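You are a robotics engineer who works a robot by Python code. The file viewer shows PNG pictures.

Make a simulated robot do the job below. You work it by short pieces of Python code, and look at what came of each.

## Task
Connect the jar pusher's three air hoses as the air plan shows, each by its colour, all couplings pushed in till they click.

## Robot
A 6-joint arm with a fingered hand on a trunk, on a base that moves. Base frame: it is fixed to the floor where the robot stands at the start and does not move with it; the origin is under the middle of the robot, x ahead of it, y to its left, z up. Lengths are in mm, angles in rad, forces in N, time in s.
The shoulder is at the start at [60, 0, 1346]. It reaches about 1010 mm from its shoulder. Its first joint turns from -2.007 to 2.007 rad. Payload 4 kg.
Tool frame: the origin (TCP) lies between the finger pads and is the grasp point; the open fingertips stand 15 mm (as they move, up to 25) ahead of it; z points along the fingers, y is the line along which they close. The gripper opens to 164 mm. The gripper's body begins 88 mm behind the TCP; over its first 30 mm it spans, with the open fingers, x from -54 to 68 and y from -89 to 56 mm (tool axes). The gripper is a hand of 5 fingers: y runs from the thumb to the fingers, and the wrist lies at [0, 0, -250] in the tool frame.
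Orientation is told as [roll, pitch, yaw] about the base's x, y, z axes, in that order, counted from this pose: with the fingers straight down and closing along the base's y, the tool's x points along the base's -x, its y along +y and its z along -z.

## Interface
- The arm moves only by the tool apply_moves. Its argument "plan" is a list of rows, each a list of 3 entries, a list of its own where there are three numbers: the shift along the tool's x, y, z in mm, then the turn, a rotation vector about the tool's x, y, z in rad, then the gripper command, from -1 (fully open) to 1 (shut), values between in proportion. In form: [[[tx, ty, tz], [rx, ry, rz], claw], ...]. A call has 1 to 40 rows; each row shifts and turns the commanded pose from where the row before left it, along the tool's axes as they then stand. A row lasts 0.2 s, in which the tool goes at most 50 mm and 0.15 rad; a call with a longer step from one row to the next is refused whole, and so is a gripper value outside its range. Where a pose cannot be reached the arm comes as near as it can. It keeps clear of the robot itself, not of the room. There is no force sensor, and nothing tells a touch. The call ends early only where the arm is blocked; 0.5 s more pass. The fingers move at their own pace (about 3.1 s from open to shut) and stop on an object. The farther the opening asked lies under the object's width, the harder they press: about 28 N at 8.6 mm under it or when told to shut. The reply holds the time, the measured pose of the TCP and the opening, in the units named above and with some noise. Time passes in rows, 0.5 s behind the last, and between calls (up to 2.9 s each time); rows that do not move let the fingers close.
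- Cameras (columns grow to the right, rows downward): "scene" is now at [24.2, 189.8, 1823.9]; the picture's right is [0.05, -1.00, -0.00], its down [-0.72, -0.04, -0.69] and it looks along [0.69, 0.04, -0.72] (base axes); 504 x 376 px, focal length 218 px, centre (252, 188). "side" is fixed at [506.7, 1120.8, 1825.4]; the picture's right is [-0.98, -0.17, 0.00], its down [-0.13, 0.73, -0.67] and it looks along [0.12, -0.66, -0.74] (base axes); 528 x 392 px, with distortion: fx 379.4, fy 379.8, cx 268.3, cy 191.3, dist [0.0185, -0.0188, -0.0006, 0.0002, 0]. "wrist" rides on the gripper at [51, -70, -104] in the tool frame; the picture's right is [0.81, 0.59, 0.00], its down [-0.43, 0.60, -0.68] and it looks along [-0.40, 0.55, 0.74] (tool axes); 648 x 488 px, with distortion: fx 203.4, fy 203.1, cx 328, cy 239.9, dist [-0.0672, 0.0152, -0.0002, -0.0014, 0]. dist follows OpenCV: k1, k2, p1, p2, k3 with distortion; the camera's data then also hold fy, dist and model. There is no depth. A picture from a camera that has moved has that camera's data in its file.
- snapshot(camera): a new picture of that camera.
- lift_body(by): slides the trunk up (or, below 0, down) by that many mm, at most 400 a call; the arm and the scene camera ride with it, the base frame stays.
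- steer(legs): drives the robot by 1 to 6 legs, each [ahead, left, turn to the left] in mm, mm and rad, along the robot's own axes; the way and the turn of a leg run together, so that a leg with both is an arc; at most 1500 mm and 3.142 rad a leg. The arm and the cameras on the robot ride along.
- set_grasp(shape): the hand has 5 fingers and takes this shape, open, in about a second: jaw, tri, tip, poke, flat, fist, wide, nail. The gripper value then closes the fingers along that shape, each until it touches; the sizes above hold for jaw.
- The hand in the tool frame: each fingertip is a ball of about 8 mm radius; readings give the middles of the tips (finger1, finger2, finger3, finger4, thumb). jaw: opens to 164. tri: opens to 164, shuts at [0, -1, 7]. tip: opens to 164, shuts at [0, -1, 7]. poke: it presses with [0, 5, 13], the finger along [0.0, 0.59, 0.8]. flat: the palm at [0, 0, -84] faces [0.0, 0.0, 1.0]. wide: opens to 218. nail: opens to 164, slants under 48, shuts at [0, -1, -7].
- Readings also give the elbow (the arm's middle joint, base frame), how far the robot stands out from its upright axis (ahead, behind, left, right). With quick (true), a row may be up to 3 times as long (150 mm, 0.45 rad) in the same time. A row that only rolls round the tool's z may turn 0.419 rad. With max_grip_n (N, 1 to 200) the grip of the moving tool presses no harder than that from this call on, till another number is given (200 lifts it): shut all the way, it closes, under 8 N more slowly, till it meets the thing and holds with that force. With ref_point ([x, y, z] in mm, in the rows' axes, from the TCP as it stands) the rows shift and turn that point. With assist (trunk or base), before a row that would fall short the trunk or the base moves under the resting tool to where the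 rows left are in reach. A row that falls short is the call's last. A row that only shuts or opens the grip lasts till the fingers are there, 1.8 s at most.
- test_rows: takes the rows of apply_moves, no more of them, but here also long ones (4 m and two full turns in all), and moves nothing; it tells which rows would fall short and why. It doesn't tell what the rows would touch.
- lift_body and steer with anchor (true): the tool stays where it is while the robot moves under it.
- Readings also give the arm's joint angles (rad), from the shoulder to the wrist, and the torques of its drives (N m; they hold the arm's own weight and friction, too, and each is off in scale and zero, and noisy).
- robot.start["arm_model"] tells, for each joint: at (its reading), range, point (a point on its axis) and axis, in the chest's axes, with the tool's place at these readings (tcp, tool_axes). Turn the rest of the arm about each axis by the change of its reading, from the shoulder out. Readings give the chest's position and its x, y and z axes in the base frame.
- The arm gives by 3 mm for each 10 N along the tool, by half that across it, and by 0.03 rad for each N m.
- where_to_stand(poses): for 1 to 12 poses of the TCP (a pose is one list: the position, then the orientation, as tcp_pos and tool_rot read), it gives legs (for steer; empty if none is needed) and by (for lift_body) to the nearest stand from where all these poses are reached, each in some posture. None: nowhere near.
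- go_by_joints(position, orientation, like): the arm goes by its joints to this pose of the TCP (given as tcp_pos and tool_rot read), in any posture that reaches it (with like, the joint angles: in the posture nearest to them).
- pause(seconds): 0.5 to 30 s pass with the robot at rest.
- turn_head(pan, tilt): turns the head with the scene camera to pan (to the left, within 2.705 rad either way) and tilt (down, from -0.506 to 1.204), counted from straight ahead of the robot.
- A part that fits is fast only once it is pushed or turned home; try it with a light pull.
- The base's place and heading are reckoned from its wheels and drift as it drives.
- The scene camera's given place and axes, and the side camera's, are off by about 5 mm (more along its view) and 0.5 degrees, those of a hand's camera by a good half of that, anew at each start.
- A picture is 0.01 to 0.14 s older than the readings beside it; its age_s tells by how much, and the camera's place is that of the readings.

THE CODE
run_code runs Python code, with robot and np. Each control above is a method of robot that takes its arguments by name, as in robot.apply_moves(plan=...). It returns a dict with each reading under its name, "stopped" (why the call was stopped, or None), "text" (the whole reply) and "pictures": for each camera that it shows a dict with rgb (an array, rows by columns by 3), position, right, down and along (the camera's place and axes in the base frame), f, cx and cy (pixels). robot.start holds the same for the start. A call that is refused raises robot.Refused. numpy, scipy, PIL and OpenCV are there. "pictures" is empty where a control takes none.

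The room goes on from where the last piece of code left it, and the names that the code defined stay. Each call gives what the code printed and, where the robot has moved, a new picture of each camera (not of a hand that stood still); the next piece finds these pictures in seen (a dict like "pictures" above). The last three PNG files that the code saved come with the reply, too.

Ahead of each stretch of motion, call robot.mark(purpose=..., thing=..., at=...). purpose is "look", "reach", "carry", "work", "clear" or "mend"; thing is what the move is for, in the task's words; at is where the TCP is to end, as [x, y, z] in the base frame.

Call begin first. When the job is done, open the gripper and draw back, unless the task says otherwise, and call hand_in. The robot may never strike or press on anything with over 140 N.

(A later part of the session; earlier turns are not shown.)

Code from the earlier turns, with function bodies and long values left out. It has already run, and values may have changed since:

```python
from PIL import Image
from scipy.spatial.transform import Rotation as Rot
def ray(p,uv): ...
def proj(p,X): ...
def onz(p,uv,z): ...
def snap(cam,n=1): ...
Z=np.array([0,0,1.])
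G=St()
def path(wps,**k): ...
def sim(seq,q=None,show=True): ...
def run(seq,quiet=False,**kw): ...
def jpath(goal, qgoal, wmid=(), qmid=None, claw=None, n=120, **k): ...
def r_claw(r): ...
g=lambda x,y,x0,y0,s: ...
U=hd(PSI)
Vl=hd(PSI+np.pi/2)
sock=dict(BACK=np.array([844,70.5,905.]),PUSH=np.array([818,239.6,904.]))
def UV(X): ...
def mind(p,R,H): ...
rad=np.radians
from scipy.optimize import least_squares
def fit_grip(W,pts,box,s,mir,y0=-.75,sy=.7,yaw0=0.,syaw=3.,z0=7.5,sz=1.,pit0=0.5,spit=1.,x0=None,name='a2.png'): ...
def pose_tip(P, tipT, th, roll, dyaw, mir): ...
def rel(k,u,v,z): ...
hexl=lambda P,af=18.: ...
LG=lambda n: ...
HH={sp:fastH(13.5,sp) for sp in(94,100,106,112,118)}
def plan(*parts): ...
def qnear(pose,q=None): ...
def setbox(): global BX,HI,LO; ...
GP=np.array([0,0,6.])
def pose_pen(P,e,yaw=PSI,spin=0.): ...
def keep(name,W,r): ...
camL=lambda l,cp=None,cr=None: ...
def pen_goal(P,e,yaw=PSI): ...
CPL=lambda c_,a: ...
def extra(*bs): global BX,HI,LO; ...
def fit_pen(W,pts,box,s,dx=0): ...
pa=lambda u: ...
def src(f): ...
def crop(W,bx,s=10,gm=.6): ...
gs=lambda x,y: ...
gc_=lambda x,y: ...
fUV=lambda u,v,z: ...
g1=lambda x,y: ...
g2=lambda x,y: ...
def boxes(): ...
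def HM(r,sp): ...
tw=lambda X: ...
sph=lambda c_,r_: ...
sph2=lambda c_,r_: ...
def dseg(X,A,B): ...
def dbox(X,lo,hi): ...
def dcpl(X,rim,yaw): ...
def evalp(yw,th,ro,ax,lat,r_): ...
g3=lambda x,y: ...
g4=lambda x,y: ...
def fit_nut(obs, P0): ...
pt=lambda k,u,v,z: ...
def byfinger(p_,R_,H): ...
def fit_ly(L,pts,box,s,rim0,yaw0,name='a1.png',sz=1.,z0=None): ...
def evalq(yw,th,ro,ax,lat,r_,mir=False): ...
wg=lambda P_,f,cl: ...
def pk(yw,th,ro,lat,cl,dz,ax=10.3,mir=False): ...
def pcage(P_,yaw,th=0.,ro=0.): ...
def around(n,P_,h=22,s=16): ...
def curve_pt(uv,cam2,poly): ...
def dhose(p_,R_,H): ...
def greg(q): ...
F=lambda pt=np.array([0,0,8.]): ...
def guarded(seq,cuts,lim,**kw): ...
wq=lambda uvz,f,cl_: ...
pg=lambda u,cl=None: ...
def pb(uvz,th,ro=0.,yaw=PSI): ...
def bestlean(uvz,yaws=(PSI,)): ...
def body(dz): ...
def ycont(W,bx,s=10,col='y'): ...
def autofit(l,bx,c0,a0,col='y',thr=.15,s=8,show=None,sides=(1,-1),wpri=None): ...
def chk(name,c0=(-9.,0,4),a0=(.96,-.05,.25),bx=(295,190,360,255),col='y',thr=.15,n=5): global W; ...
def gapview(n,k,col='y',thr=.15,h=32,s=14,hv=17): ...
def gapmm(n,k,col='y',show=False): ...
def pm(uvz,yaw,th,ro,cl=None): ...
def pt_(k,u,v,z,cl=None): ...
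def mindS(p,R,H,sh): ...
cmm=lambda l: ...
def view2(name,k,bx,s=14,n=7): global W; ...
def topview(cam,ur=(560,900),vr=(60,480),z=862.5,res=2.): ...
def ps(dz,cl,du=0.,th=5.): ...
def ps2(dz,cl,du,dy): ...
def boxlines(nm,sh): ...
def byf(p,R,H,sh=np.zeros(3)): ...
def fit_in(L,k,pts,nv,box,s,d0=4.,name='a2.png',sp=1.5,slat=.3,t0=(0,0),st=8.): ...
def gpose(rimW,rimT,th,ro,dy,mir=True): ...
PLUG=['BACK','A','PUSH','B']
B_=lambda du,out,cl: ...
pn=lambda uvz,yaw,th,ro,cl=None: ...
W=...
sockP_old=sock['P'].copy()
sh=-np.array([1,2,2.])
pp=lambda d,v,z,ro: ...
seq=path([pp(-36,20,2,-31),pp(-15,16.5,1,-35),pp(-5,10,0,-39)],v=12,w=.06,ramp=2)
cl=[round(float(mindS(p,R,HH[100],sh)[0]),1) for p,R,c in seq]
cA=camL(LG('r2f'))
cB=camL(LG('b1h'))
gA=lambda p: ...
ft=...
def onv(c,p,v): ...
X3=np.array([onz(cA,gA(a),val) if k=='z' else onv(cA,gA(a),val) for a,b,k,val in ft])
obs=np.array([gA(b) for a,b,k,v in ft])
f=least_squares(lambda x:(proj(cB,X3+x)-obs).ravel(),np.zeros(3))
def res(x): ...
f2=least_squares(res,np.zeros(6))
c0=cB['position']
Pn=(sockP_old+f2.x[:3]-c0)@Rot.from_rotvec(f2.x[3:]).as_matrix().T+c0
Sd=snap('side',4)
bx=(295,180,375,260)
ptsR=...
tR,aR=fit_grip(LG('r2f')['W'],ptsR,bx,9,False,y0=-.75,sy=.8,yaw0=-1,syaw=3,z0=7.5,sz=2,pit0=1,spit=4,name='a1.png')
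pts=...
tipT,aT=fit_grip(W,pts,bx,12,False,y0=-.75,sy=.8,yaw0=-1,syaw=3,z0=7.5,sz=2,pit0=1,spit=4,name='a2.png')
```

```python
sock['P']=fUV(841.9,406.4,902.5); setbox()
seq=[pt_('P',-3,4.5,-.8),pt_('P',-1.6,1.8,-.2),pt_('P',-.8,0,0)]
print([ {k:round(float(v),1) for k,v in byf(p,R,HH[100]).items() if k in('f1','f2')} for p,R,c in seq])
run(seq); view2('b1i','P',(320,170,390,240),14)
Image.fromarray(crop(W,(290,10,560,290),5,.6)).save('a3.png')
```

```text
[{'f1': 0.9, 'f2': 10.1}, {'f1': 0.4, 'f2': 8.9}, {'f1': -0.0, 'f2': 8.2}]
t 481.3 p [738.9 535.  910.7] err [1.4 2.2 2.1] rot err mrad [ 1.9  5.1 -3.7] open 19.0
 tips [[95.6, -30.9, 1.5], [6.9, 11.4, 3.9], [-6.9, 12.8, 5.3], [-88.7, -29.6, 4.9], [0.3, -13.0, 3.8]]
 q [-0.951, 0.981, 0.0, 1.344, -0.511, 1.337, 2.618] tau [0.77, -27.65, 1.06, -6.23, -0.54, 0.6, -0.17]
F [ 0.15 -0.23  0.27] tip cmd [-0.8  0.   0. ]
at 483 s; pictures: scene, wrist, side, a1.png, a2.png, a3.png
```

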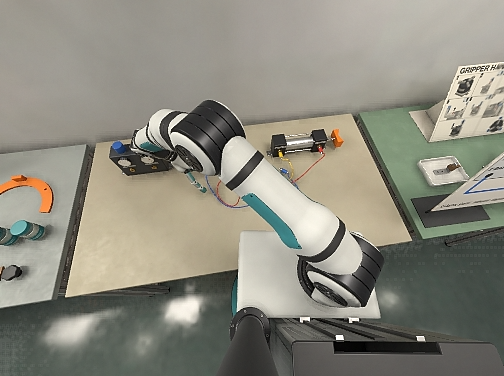

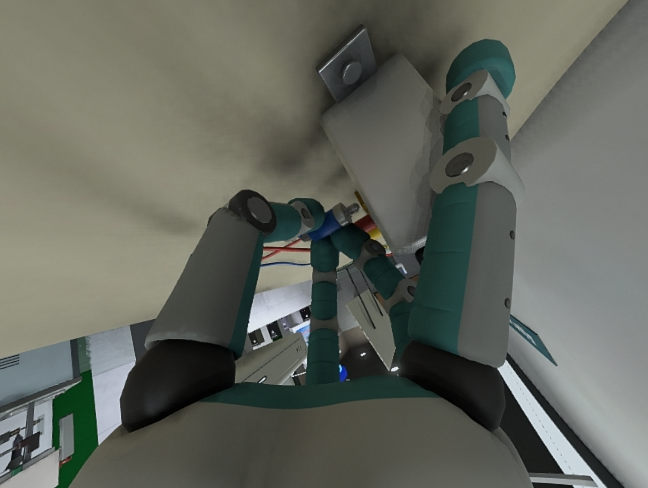

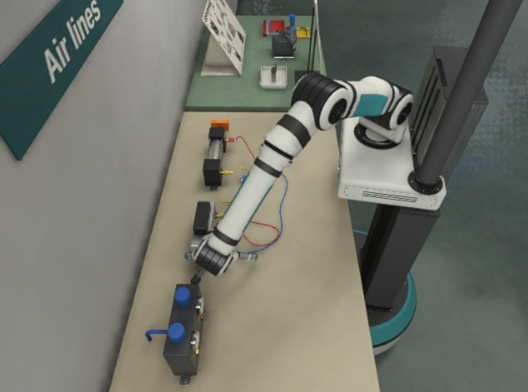

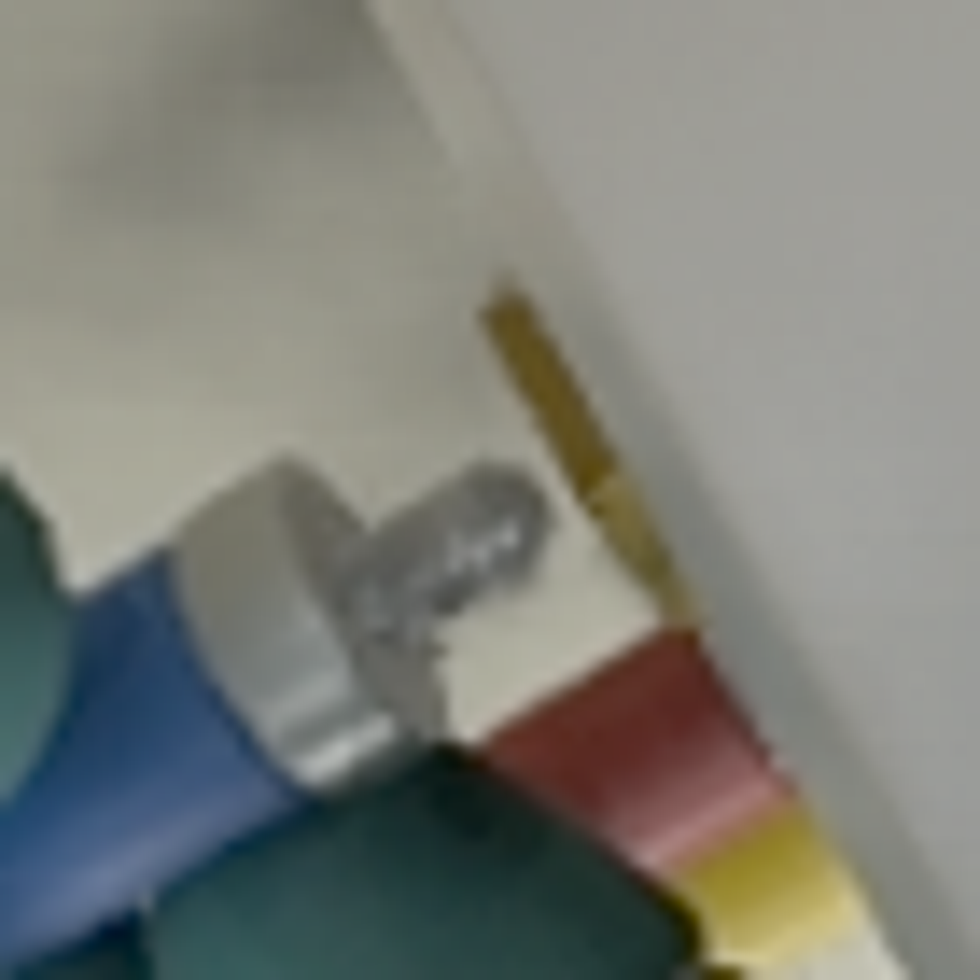

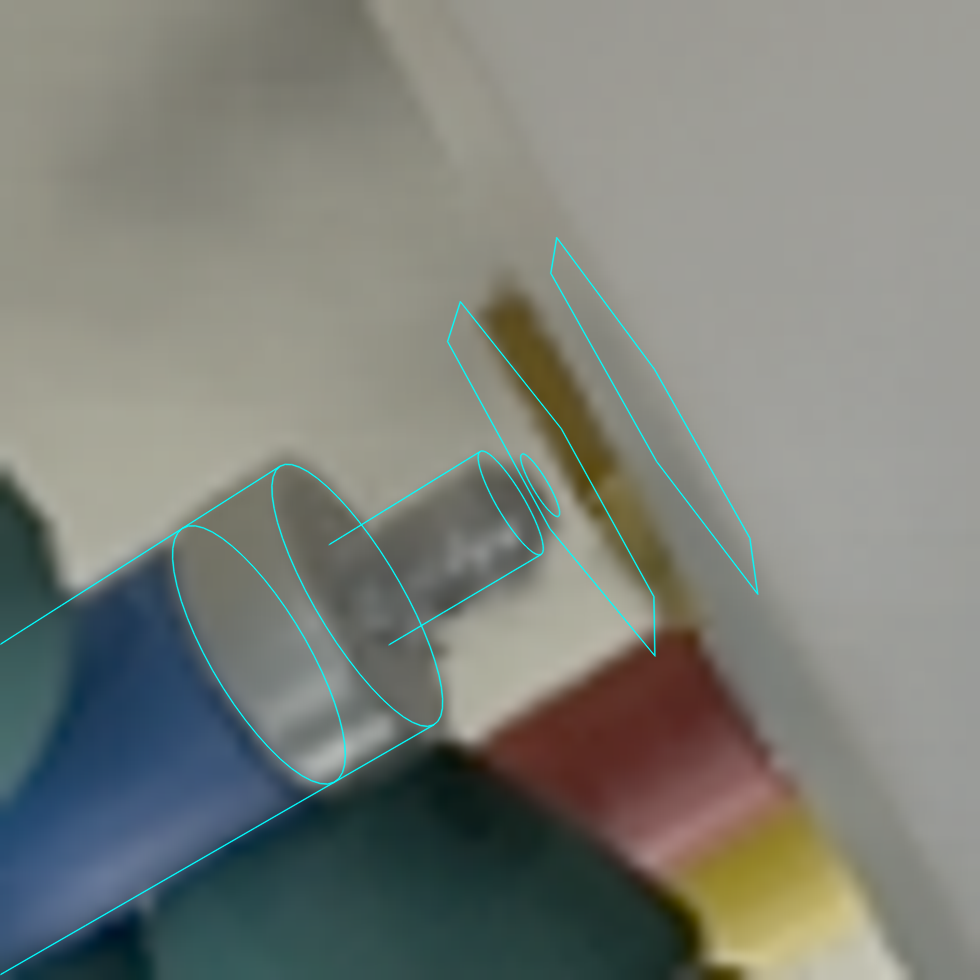

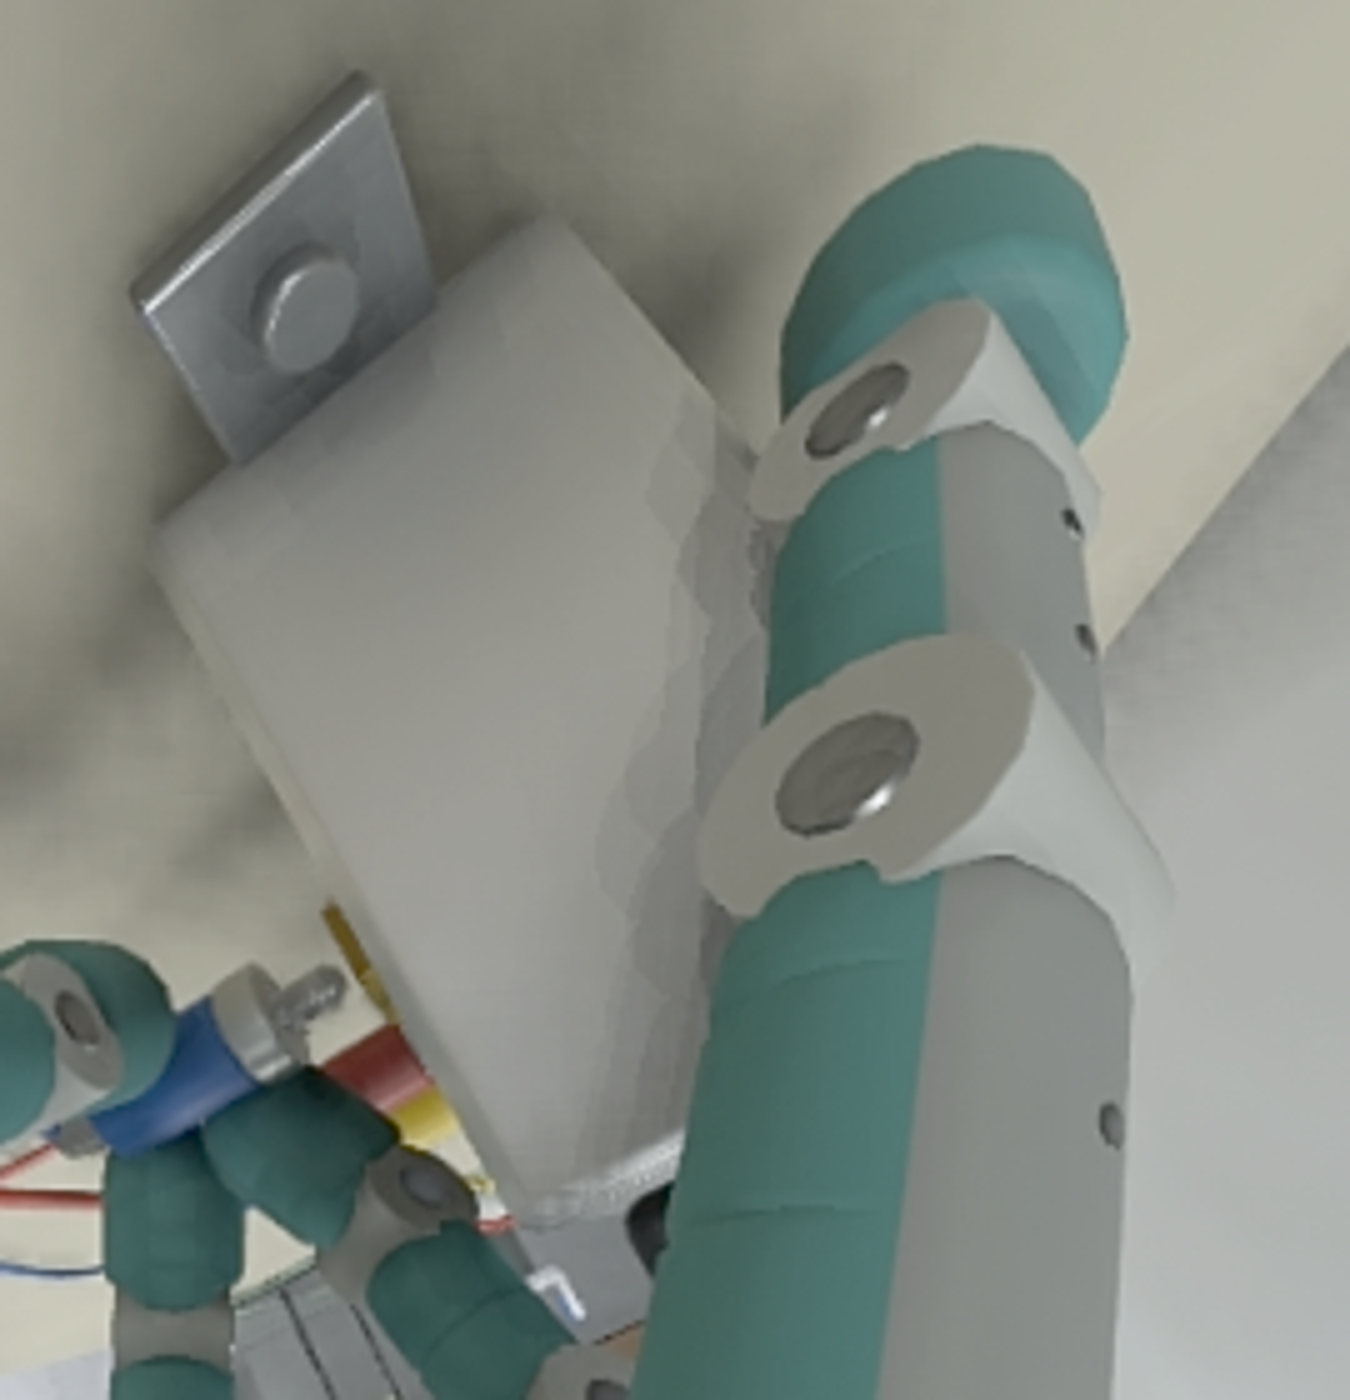

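```python
cB=camL(LG('b1i'))
ob=[(143,308),(372,90),(310,315),(238,465),(437,298),(545,1200),None,None,None]
o2=[np.array(g(*p,320,170,14)) for p in [(483,315),(585,505),(672,628)]]
obs=np.array([gA(b) for b in ob[:5]]+o2); XX=X3[[0,1,2,3,4,6,7,8]]
f=least_squares(lambda x:(proj(cB,XX+x)-obs).ravel(),np.zeros(3)); print('P',UV(sockP_old+f.x),np.round(f.fun,1))
bx=(320,170,390,240)
pts={'s':[(80,597),(160,545),(215,497),(275,455),(50,940),(160,880),(280,812),(345,785)],'front':[(172,570),(210,660),(280,760)],'collar':[(295,530),(335,630),(400,725),(345,490)],'n':[(400,515),(470,468),(450,618),(520,578)],'tip':[(540,490),(552,520)]}
t2,a2=fit_grip(W,pts,bx,14,False,y0=-.75,sy=.8,yaw0=-1,syaw=3,z0=8.3,sz=1,pit0=0,spit=3,name='a2.png')
print('tip',UV(G.pc+G.Rc@t2), 'old',UV(G.pc+G.Rc@tipT))
```

```text
P [842.35 406.2  902.09] [-0.1  0.3  0.4  0.5 -0.1  0.6  0.2 -1.  -0.3 -1.1 -0.8 -0.3 -0.2 -0.3  0.7  0.9]
rim [-8.25 -1.26  8.66] pitch -1.8 yaw -1.0 tip [28.43 -1.92  7.51] rms px 0.42
tip [841.31 406.6  903.04] old [841.1 406.4 902.5]
at 483 s; pictures: a2.png
```

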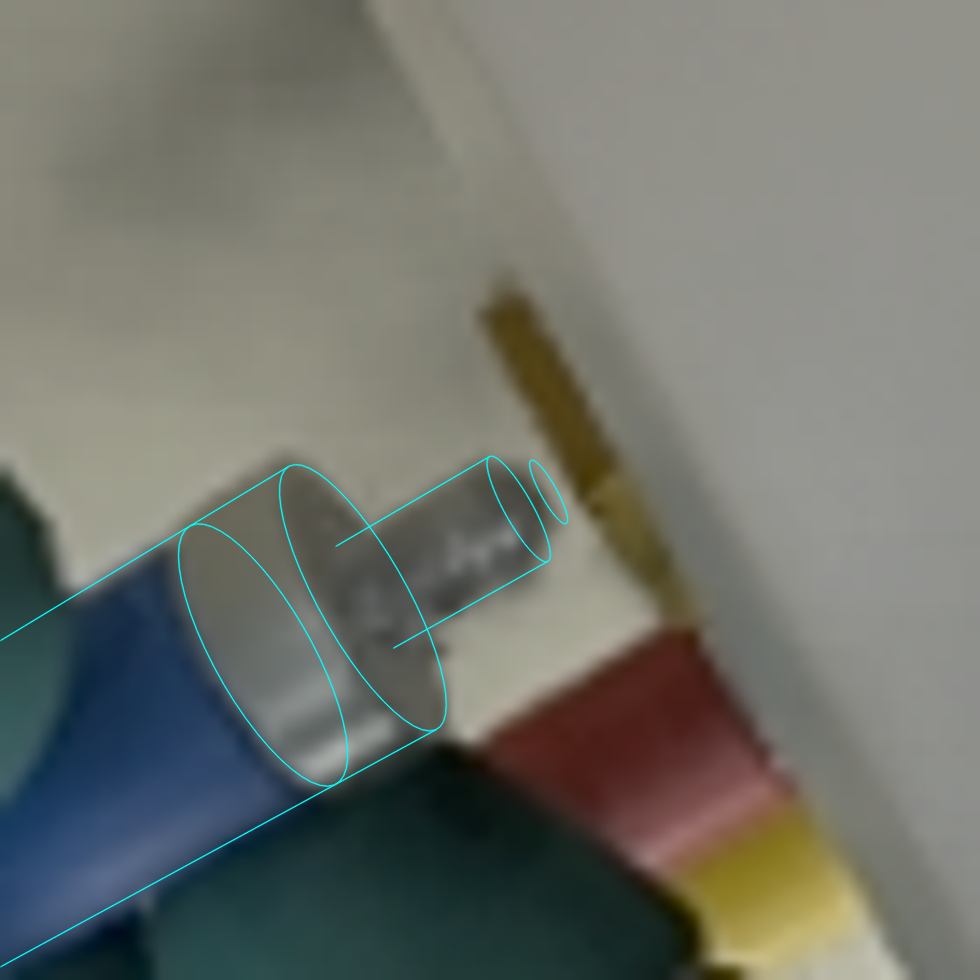

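```python
tipT,aT=t2,a2; sock['P']=fUV(843.2,405.8,902.2); setbox()
run([pt_('P',-.8,0,0),pt_('P',1,0,0),pt_('P',2.8,0,0),pt_('P',4.3,0,0)]); view2('b1j','P',(320,170,390,240),14)
```

```text
t 483.7 p [744.2 534.7 909.2] err [0.5 1.8 1.4] rot err mrad [-2.1  4.4 -5.9] open 18.2
 tips [[95.6, -30.9, 1.5], [6.9, 11.4, 3.9], [-7.4, 10.1, 4.7], [-88.7, -29.6, 4.9], [0.3, -13.0, 3.8]]
 q [-0.942, 0.993, 0.0, 1.321, -0.513, 1.344, 2.608] tau [2.17, -28.17, 0.72, -8.24, -1.49, -0.01, -0.23]
F [ 4.69 -0.15  0.24] tip cmd [ 4.3 -0.   0. ]
at 484 s; pictures: scene, wrist, side, a1.png, a2.png
```

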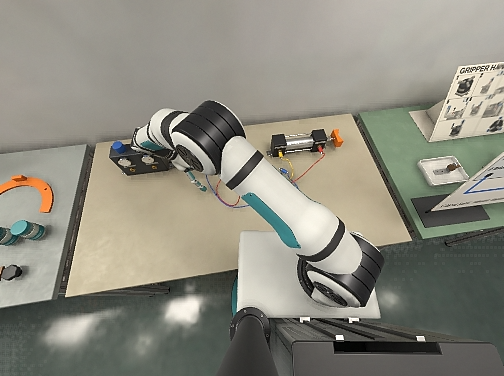

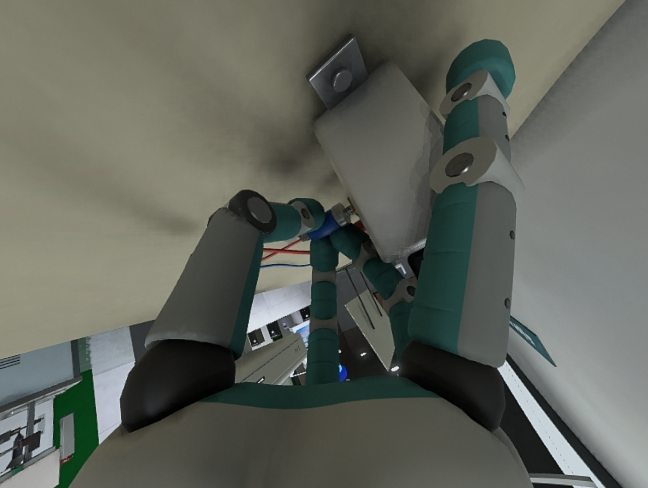

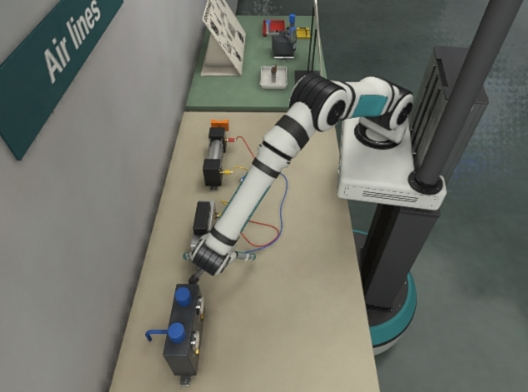

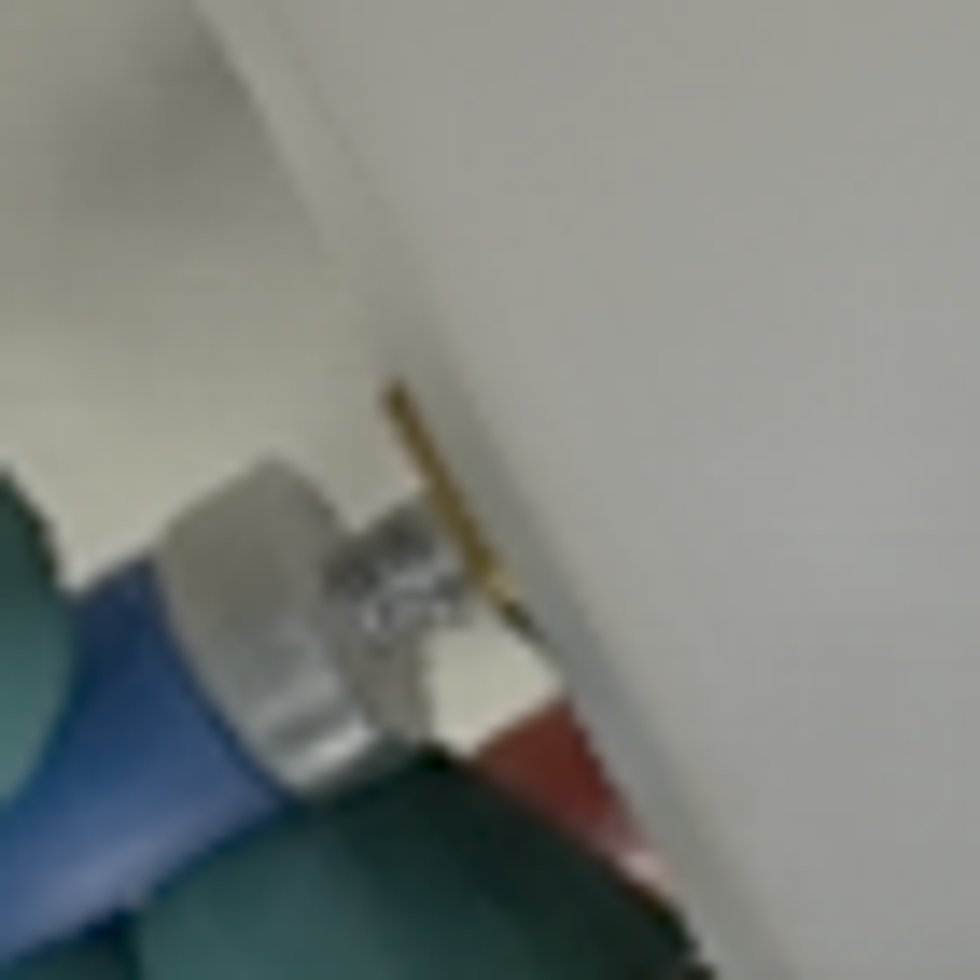

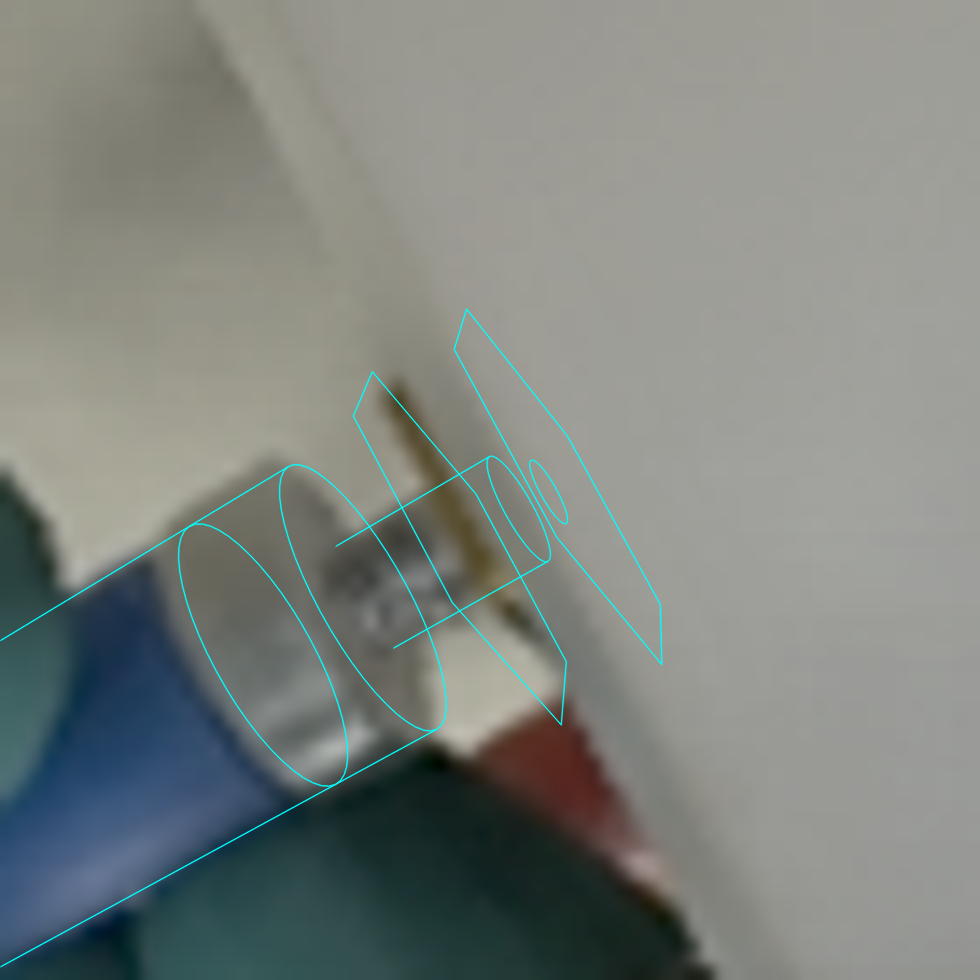

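```python
bx=(330,182,380,232)
Image.fromarray(np.vstack([np.hstack([crop(LG(n)['W'],bx,10,.5) for n in row]) for row in (('r2g','r2h','r2i'),('b1i','b1j','r2j'))])).save('a1.png')
bx=(320,170,390,240)
pts={'s':[(90,588),(150,550),(200,505),(262,460),(50,945),(150,890),(265,818),(330,785)],'front':[(160,580),(200,672),(268,772)],'collar':[(280,540),(320,640),(385,735),(330,495)],'n':[(375,520),(420,495),(440,630),(475,612)]}
for i in range(6): print(i,(proj(camL(LG('b1j')),hexl(sock['P'],16)[i])+.5-np.array([320,170]))*14)
t3,a3=fit_grip(W,pts,bx,14,False,y0=-.75,sy=.8,yaw0=-1,syaw=3,z0=8.3,sz=1,pit0=0,spit=3,name='a2.png')
```

```text
0 [561.24 724.85]
1 [452.46 602.73]
2 [353.32 416.09]
3 [372.28 371.69]
4 [476.14 494.22]
5 [566.34 661.71]
rim [-8.83 -1.3   8.5 ] pitch -2.1 yaw -1.4 tip [27.83 -2.19  7.17] rms px 0.49
at 484 s; pictures: a1.png, a2.png
```

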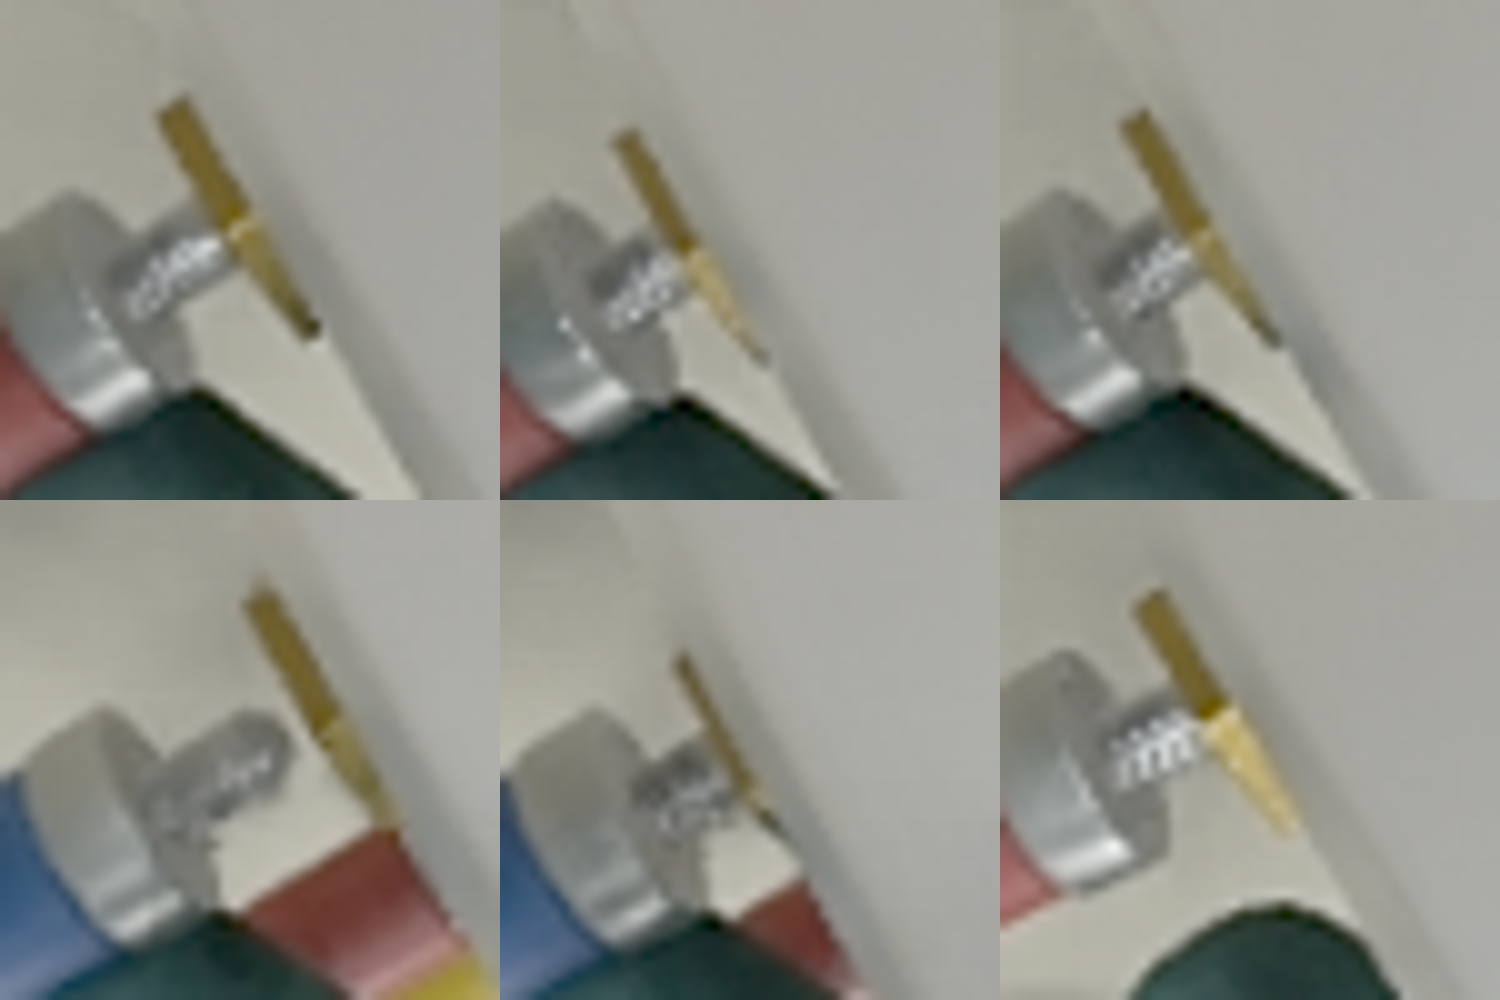

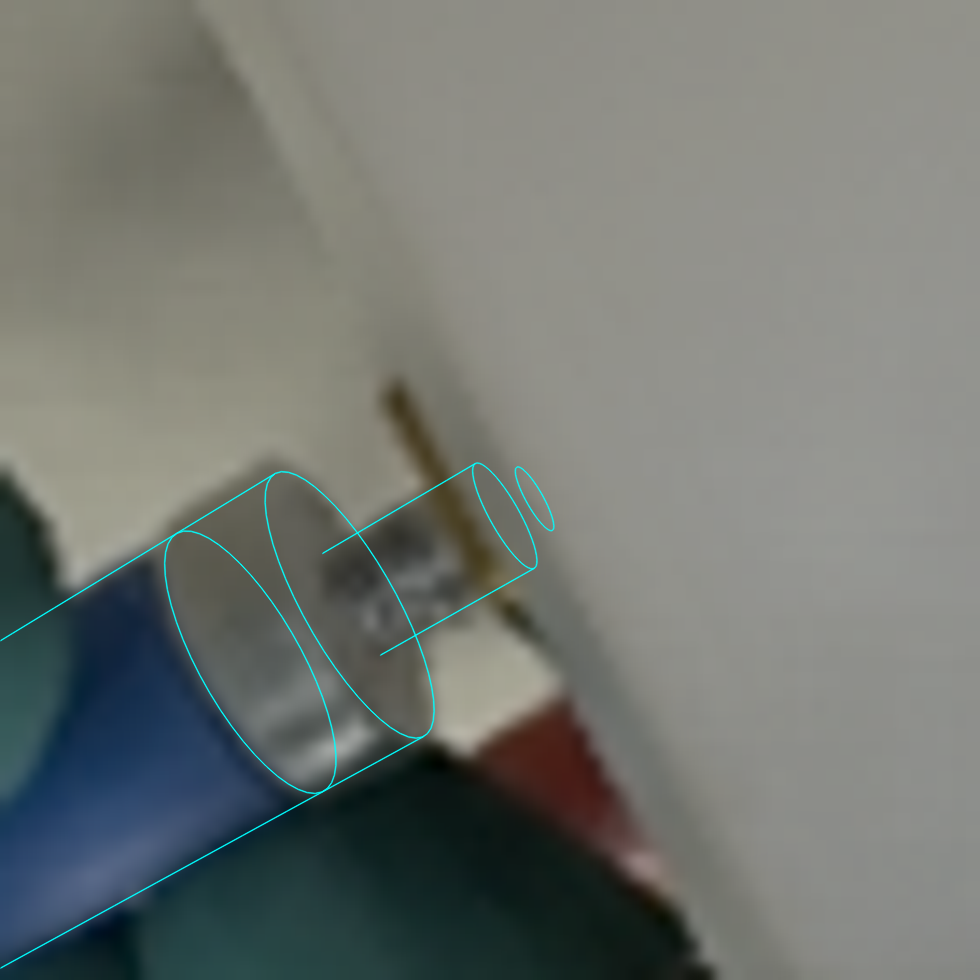

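```python
run([pt_('P',6.2,0,.2),pt_('P',8.2,0,.4),pt_('P',8.8,0,.4)],quiet=True); print(F()); W=snap('wrist',1); W=snap('wrist',3); keep('b1k',W,G.r)
run([pt_('P',6.5,0,.3),pt_('P',4.8,0,.3)]); view2('b1l','P',(320,170,390,240),14)
bx=(330,182,380,232)
Image.fromarray(np.vstack([np.hstack([crop(LG(n)['W'],bx,10,.5) for n in row]) for row in (('r2g','r2h','r2i'),('b1j','b1k','b1l'))])).save('a3.png')
```

```text
[ 7.78 -0.88 -0.68]
t 485.2 p [745.9 535.2 912.2] err [1.7 2.2 4.1] rot err mrad [-0.2 -0.4 -5.8] open 17.7
 tips [[95.6, -30.9, 1.5], [7.0, 10.4, 4.8], [-7.7, 11.9, 5.2], [-88.7, -29.6, 4.9], [0.4, -12.0, 3.1]]
 q [-0.942, 0.991, 0.0, 1.325, -0.515, 1.342, 2.609] tau [0.45, -27.59, 1.13, -5.9, -0.57, 0.31, -0.12]
F [ 0.66  0.03 -0.89] tip cmd [4.8 0.  0.3]
at 485 s; pictures: scene, wrist, side, a1.png, a2.png, a3.png
```

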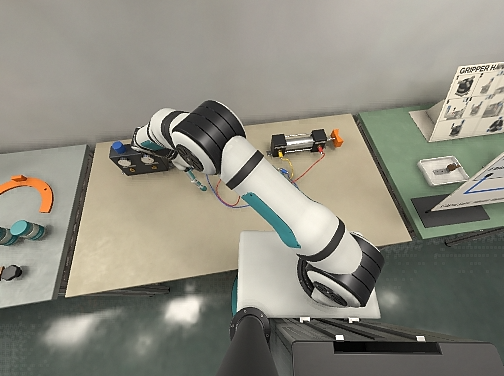

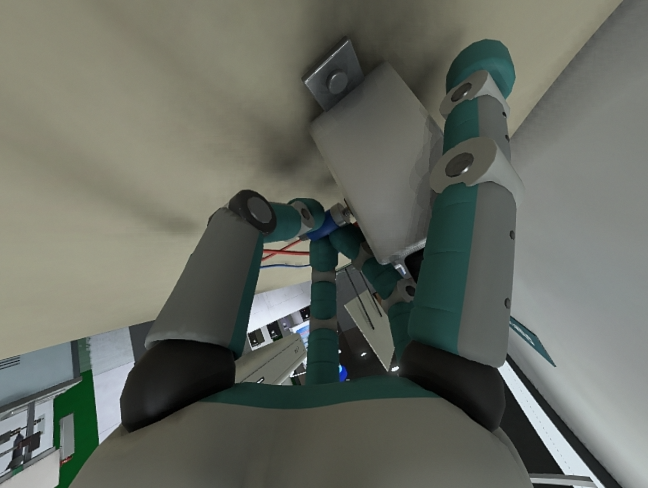

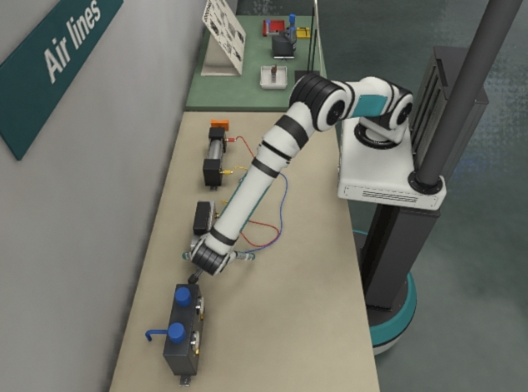

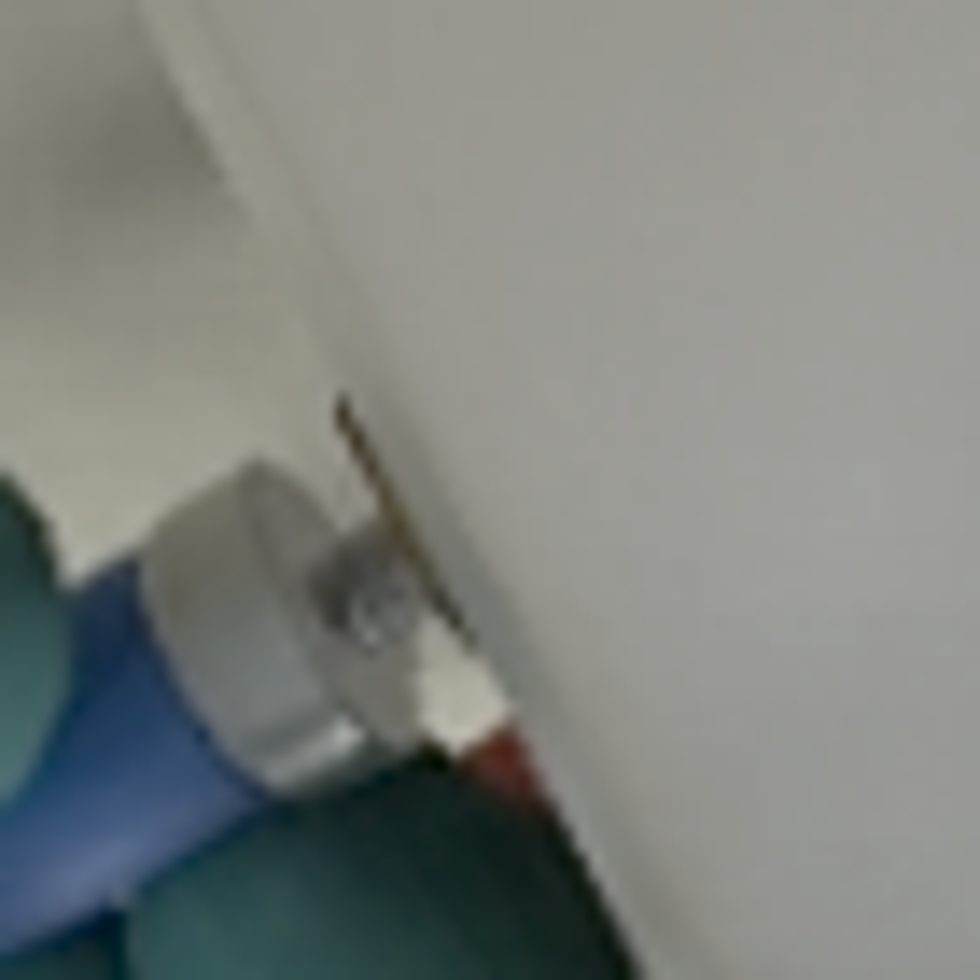

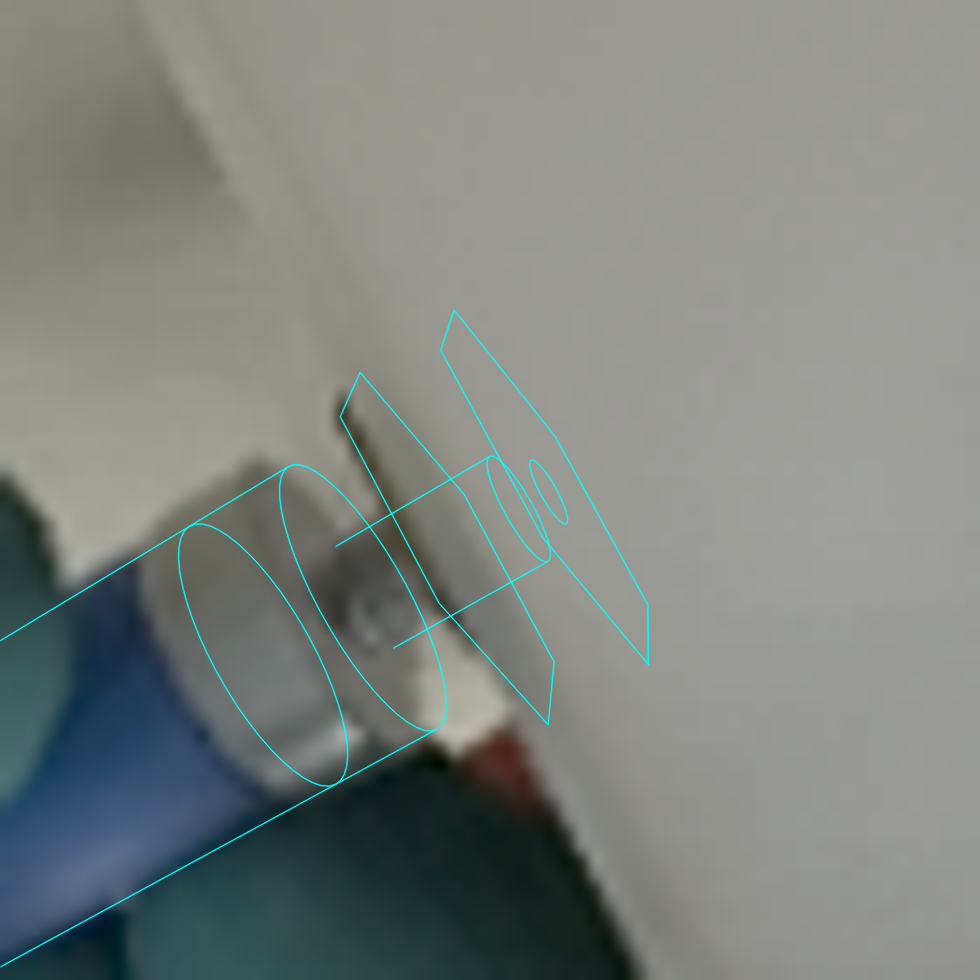

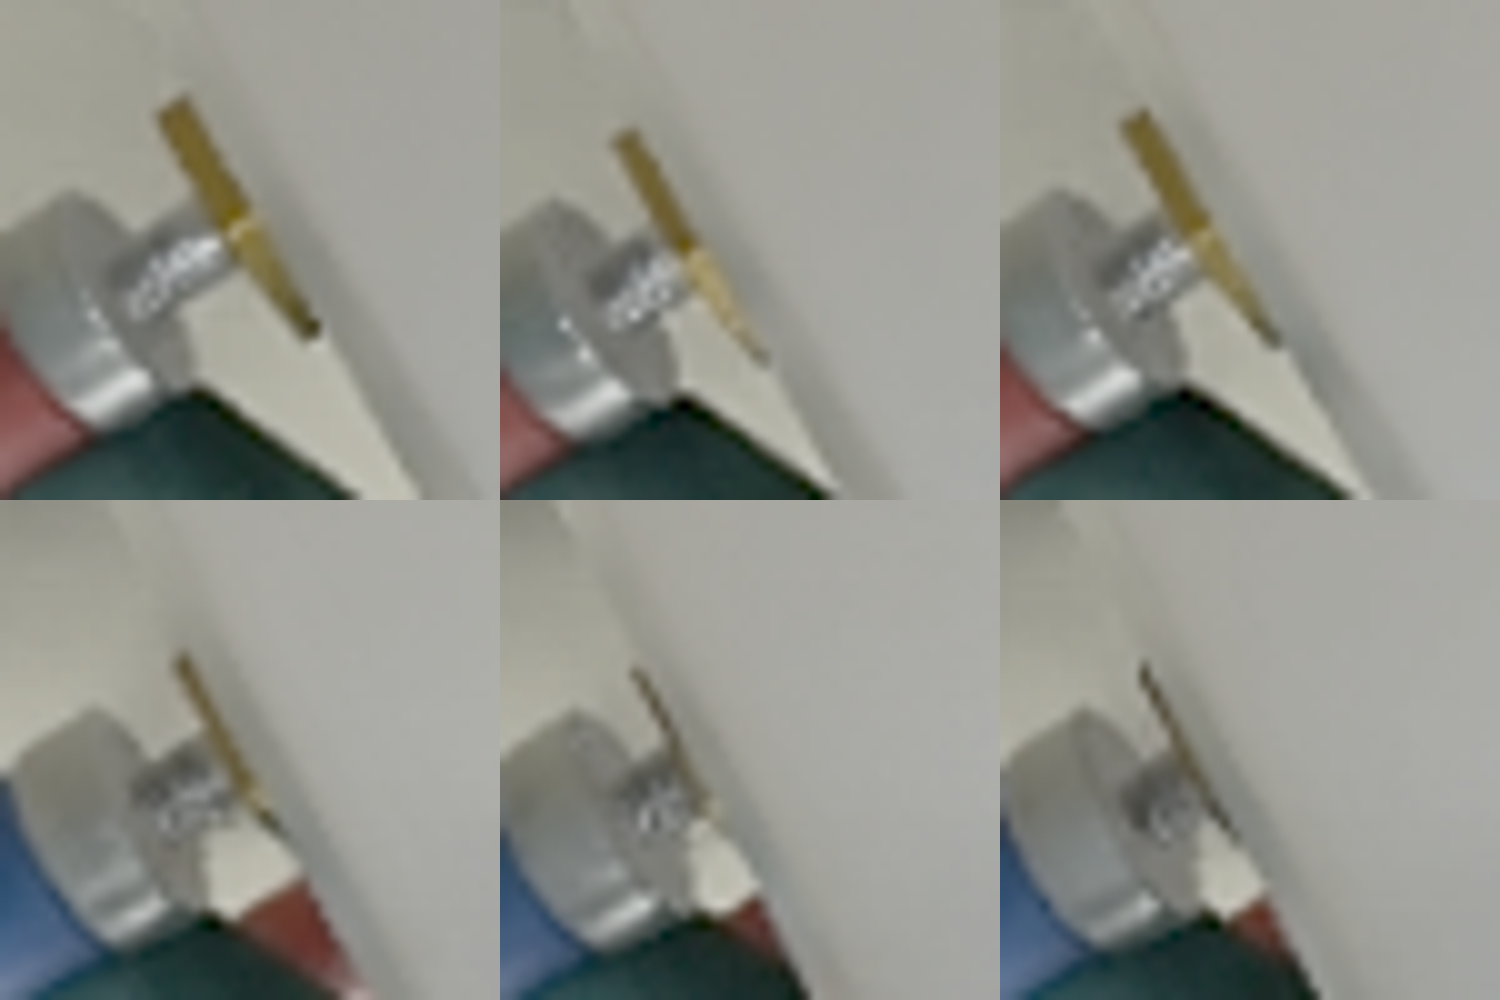

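```python
Image.fromarray(np.vstack([np.hstack([crop(LG(n)['W'],(230,150,430,330),4,.6) for n in row]) for row in (('r2l','r2m'),('r2n','r2o'))])).save('a1.png')
PLUG.append('P'); setbox()
p0,R0=G.pc.copy(),G.Rc.copy(); H22=HM(22,116); H33=HM(33,118)
print('pen rel', [ (n,UV(LG(n)['pc']+LG(n)['Rc']@GP)-UV(sockP_old)) for n in ('r2l','r2m','r2n','r2o')])
ro_=lambda ro,th=3:pose_tip(np.zeros(3),np.zeros(3),rad(th),rad(ro),rad(-1),False)[1]
rel1=[(p0,R0,r_claw(17)),(p0-1.2*U,R0,r_claw(20)),(p0-2.5*U,R0,r_claw(22.5))]
w1=(p0-3*U+5*Vl+16*Z,ro_(-36),r_claw(23)); w2=(p0-10*U+9*Vl+45*Z,ro_(-28,6),r_claw(25)); 
goal=pose_pen(rel('P',-30,0,43),25)
qg=qnear(goal,np.array([-1.04,.88,2.16,-2.23,1.18,-0.08])); print(qg)
Wr=lambda p,R:UV(p-250*R[:,2]); print(Wr(*w2[:2]),Wr(*goal))
for mid in [(690,470,1220),(680,470,1180),(700,480,1260)]:
    seq=plan(lambda:rel1,lambda:path([w1,w2],v=16,w=.08,ramp=1),lambda:jpath(goal,qg,wmid=[fUV(*mid)],claw=r_claw(31),v=36,w=.14,ramp=2))
    Q=sim(seq); print(mid,[(int(mind(p,R,H22)[0]),mind(p,R,H22)[1]) for p,R,c in seq[2:]])
print(np.round([UV(s[0]) for s in seq[::2]]))
```

```text
pen rel [('r2l', array([-30. ,  -0.7,  43. ])), ('r2m', array([-23. ,  -3.5,  -3.5])), ('r2n', array([-22.5,   0. ,   0. ])), ('r2o', array([-22.5,   0. ,   0. ]))]
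[-1.06  0.68  2.27 -2.16  1.02 -0.18]
[ 783.06  534.2  1172.6 ] [ 581.19  405.8  1053.39]
rows 42 end q [-1.06  0.67  2.27 -2.15  1.02 -0.18] min margins [0.89 0.7  0.29 0.71 0.07 0.39] max step [0.   0.06 0.06 0.06 0.06 0.1 ]
(690, 470, 1220) [(0, 'f2/sol'), (0, 'f2/sol'), (3, 'f2/sol'), (9, 'f2/sol'), (15, 'f2/sol'), (18, 'f2/sol'), (18, 'f2/sol'), (18, 'f2/sol'), (18, 'f2/sol'), (21, 'f2/sol'), (28, 'f2/sol'), (37, 'f2/sol'), (43, 'f1/valve'), (44, 'f1/sol'), (39, 'f1/sol'), (35, 'f1/sol'), (33, 'f1/sol'), (33, 'f1/sol'), (36, 'f1/sol'), (42, 'f1/sol'), (49, 'f1/sol'), (55, 'f1/sol'), (61, 'f1/sol'), (65, 'f1/sol'), (69, 'f1/sol'), (72, 'f1/sol'), (74, 'f1/sol'), (74, 'f1/sol'), (69, 'f2/sol'), (61, 'f2/sol'), (53, 'f2/sol'), (45, 'f2/sol'), (37, 'f2/sol'), (30, 'f2/sol'), (26, 'f3/sol'), (23, 'f3/sol'), (24, 'th/sol'), (20, 'th/sol'), (19, 'f2/cplP'), (13, 'f2/cplP')]
rows 42 end q [-1.06  0.67  2.27 -2.15  1.02 -0.18] min margins [0.89 0.78 0.29 0.71 0.07 0.39] max step [0.   0.06 0.06 0.06 0.06 0.09]
(680, 470, 1180) [(0, 'f2/sol'), (0, 'f2/sol'), (3, 'f2/sol'), (9, 'f2/sol'), (15, 'f2/sol'), (18, 'f2/sol'), (18, 'f2/sol'), (18, 'f2/sol'), (17, 'f2/sol'), (17, 'f2/sol'), (17, 'f2/sol'), (15, 'f1/valve'), (12, 'f1/valve'), (8, 'f1/valve'), (4, 'f1/valve'), (7, 'f1/valve'), (16, 'f1/valve'), (26, 'f1/valve'), (33, 'f1/cplP'), (35, 'f1/cplP'), (39, 'f1/cplP'), (44, 'f1/cplA'), (45, 'f1/cplA'), (48, 'f1/cplA'), (52, 'f1/cplA'), (50, 'f2/sol'), (47, 'f2/sol'), (43, 'f2/sol'), (39, 'f2/sol'), (34, 'f2/sol'), (30, 'f2/sol'), (26, 'f2/sol'), (23, 'f2/sol'), (20, 'f3/sol'), (18, 'f3/sol'), (23, 'f3/sol'), (19, 'th/sol'), (19, 'th/sol'), (17, 'f2/cplP'), (13, 'f2/cplP')]
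rows 42 end q [-1.06  0.67  2.27 -2.15  1.02 -0.18] min margins [0.89 0.64 0.29 0.71 0.07 0.39] max step [0.   0.06 0.06 0.06 0.06 0.1 ]
(700, 480, 1260) [(0, 'f2/sol'), (0, 'f2/sol'), (3, 'f2/sol'), (9, 'f2/sol'), (15, 'f2/sol'), (18, 'f2/sol'), (18, 'f2/sol'), (17, 'f2/sol'), (19, 'f2/sol'), (32, 'f2/sol'), (39, 'th/sol'), (50, 'th/sol'), (61, 'th/sol'), (72, 'th/sol'), (81, 'f1/sol'), (78, 'f1/sol'), (73, 'f1/sol'), (68, 'f1/sol'), (63, 'f1/sol'), (61, 'f1/sol'), (60, 'f1/sol'), (63, 'f1/sol'), (65, 'f1/sol'), (68, 'f1/sol'), (70, 'f1/sol'), (72, 'f1/sol'), (74, 'f1/sol'), (74, 'f1/sol'), (75, 'f1/sol'), (75, 'f1/sol'), (74, 'f1/sol'), (70, 'f2/sol'), (57, 'f2/sol'), (45, 'f2/sol'), (33, 'f2/sol'), (27, 'f2/sol'), (28, 'f3/sol'), (20, 'th/sol'), (20, 'f2/cplP'), (13, 'f2/cplP')]
[[ 819.  408.  908.]
 [ 817.  408.  908.]
 [ 816.  414.  926.]
 [ 811.  417.  949.]
 [ 811.  414.  960.]
 [ 818.  398.  992.]
 [ 826.  383. 1027.]
 [ 834.  370. 1059.]
 [ 841.  360. 1084.]
 [ 847.  353. 1103.]
 [ 851.  348. 1116.]
 [ 853.  346. 1125.]
 [ 854.  346. 1129.]
 [ 853.  349. 1128.]
 [ 852.  354. 1121.]
 [ 848.  360. 1108.]
 [ 844.  368. 1089.]
 [ 837.  377. 1063.]
 [ 829.  387. 1031.]
 [ 820.  396.  993.]
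 [ 810.  404.  956.]]
at 485 s; pictures: a1.png
```

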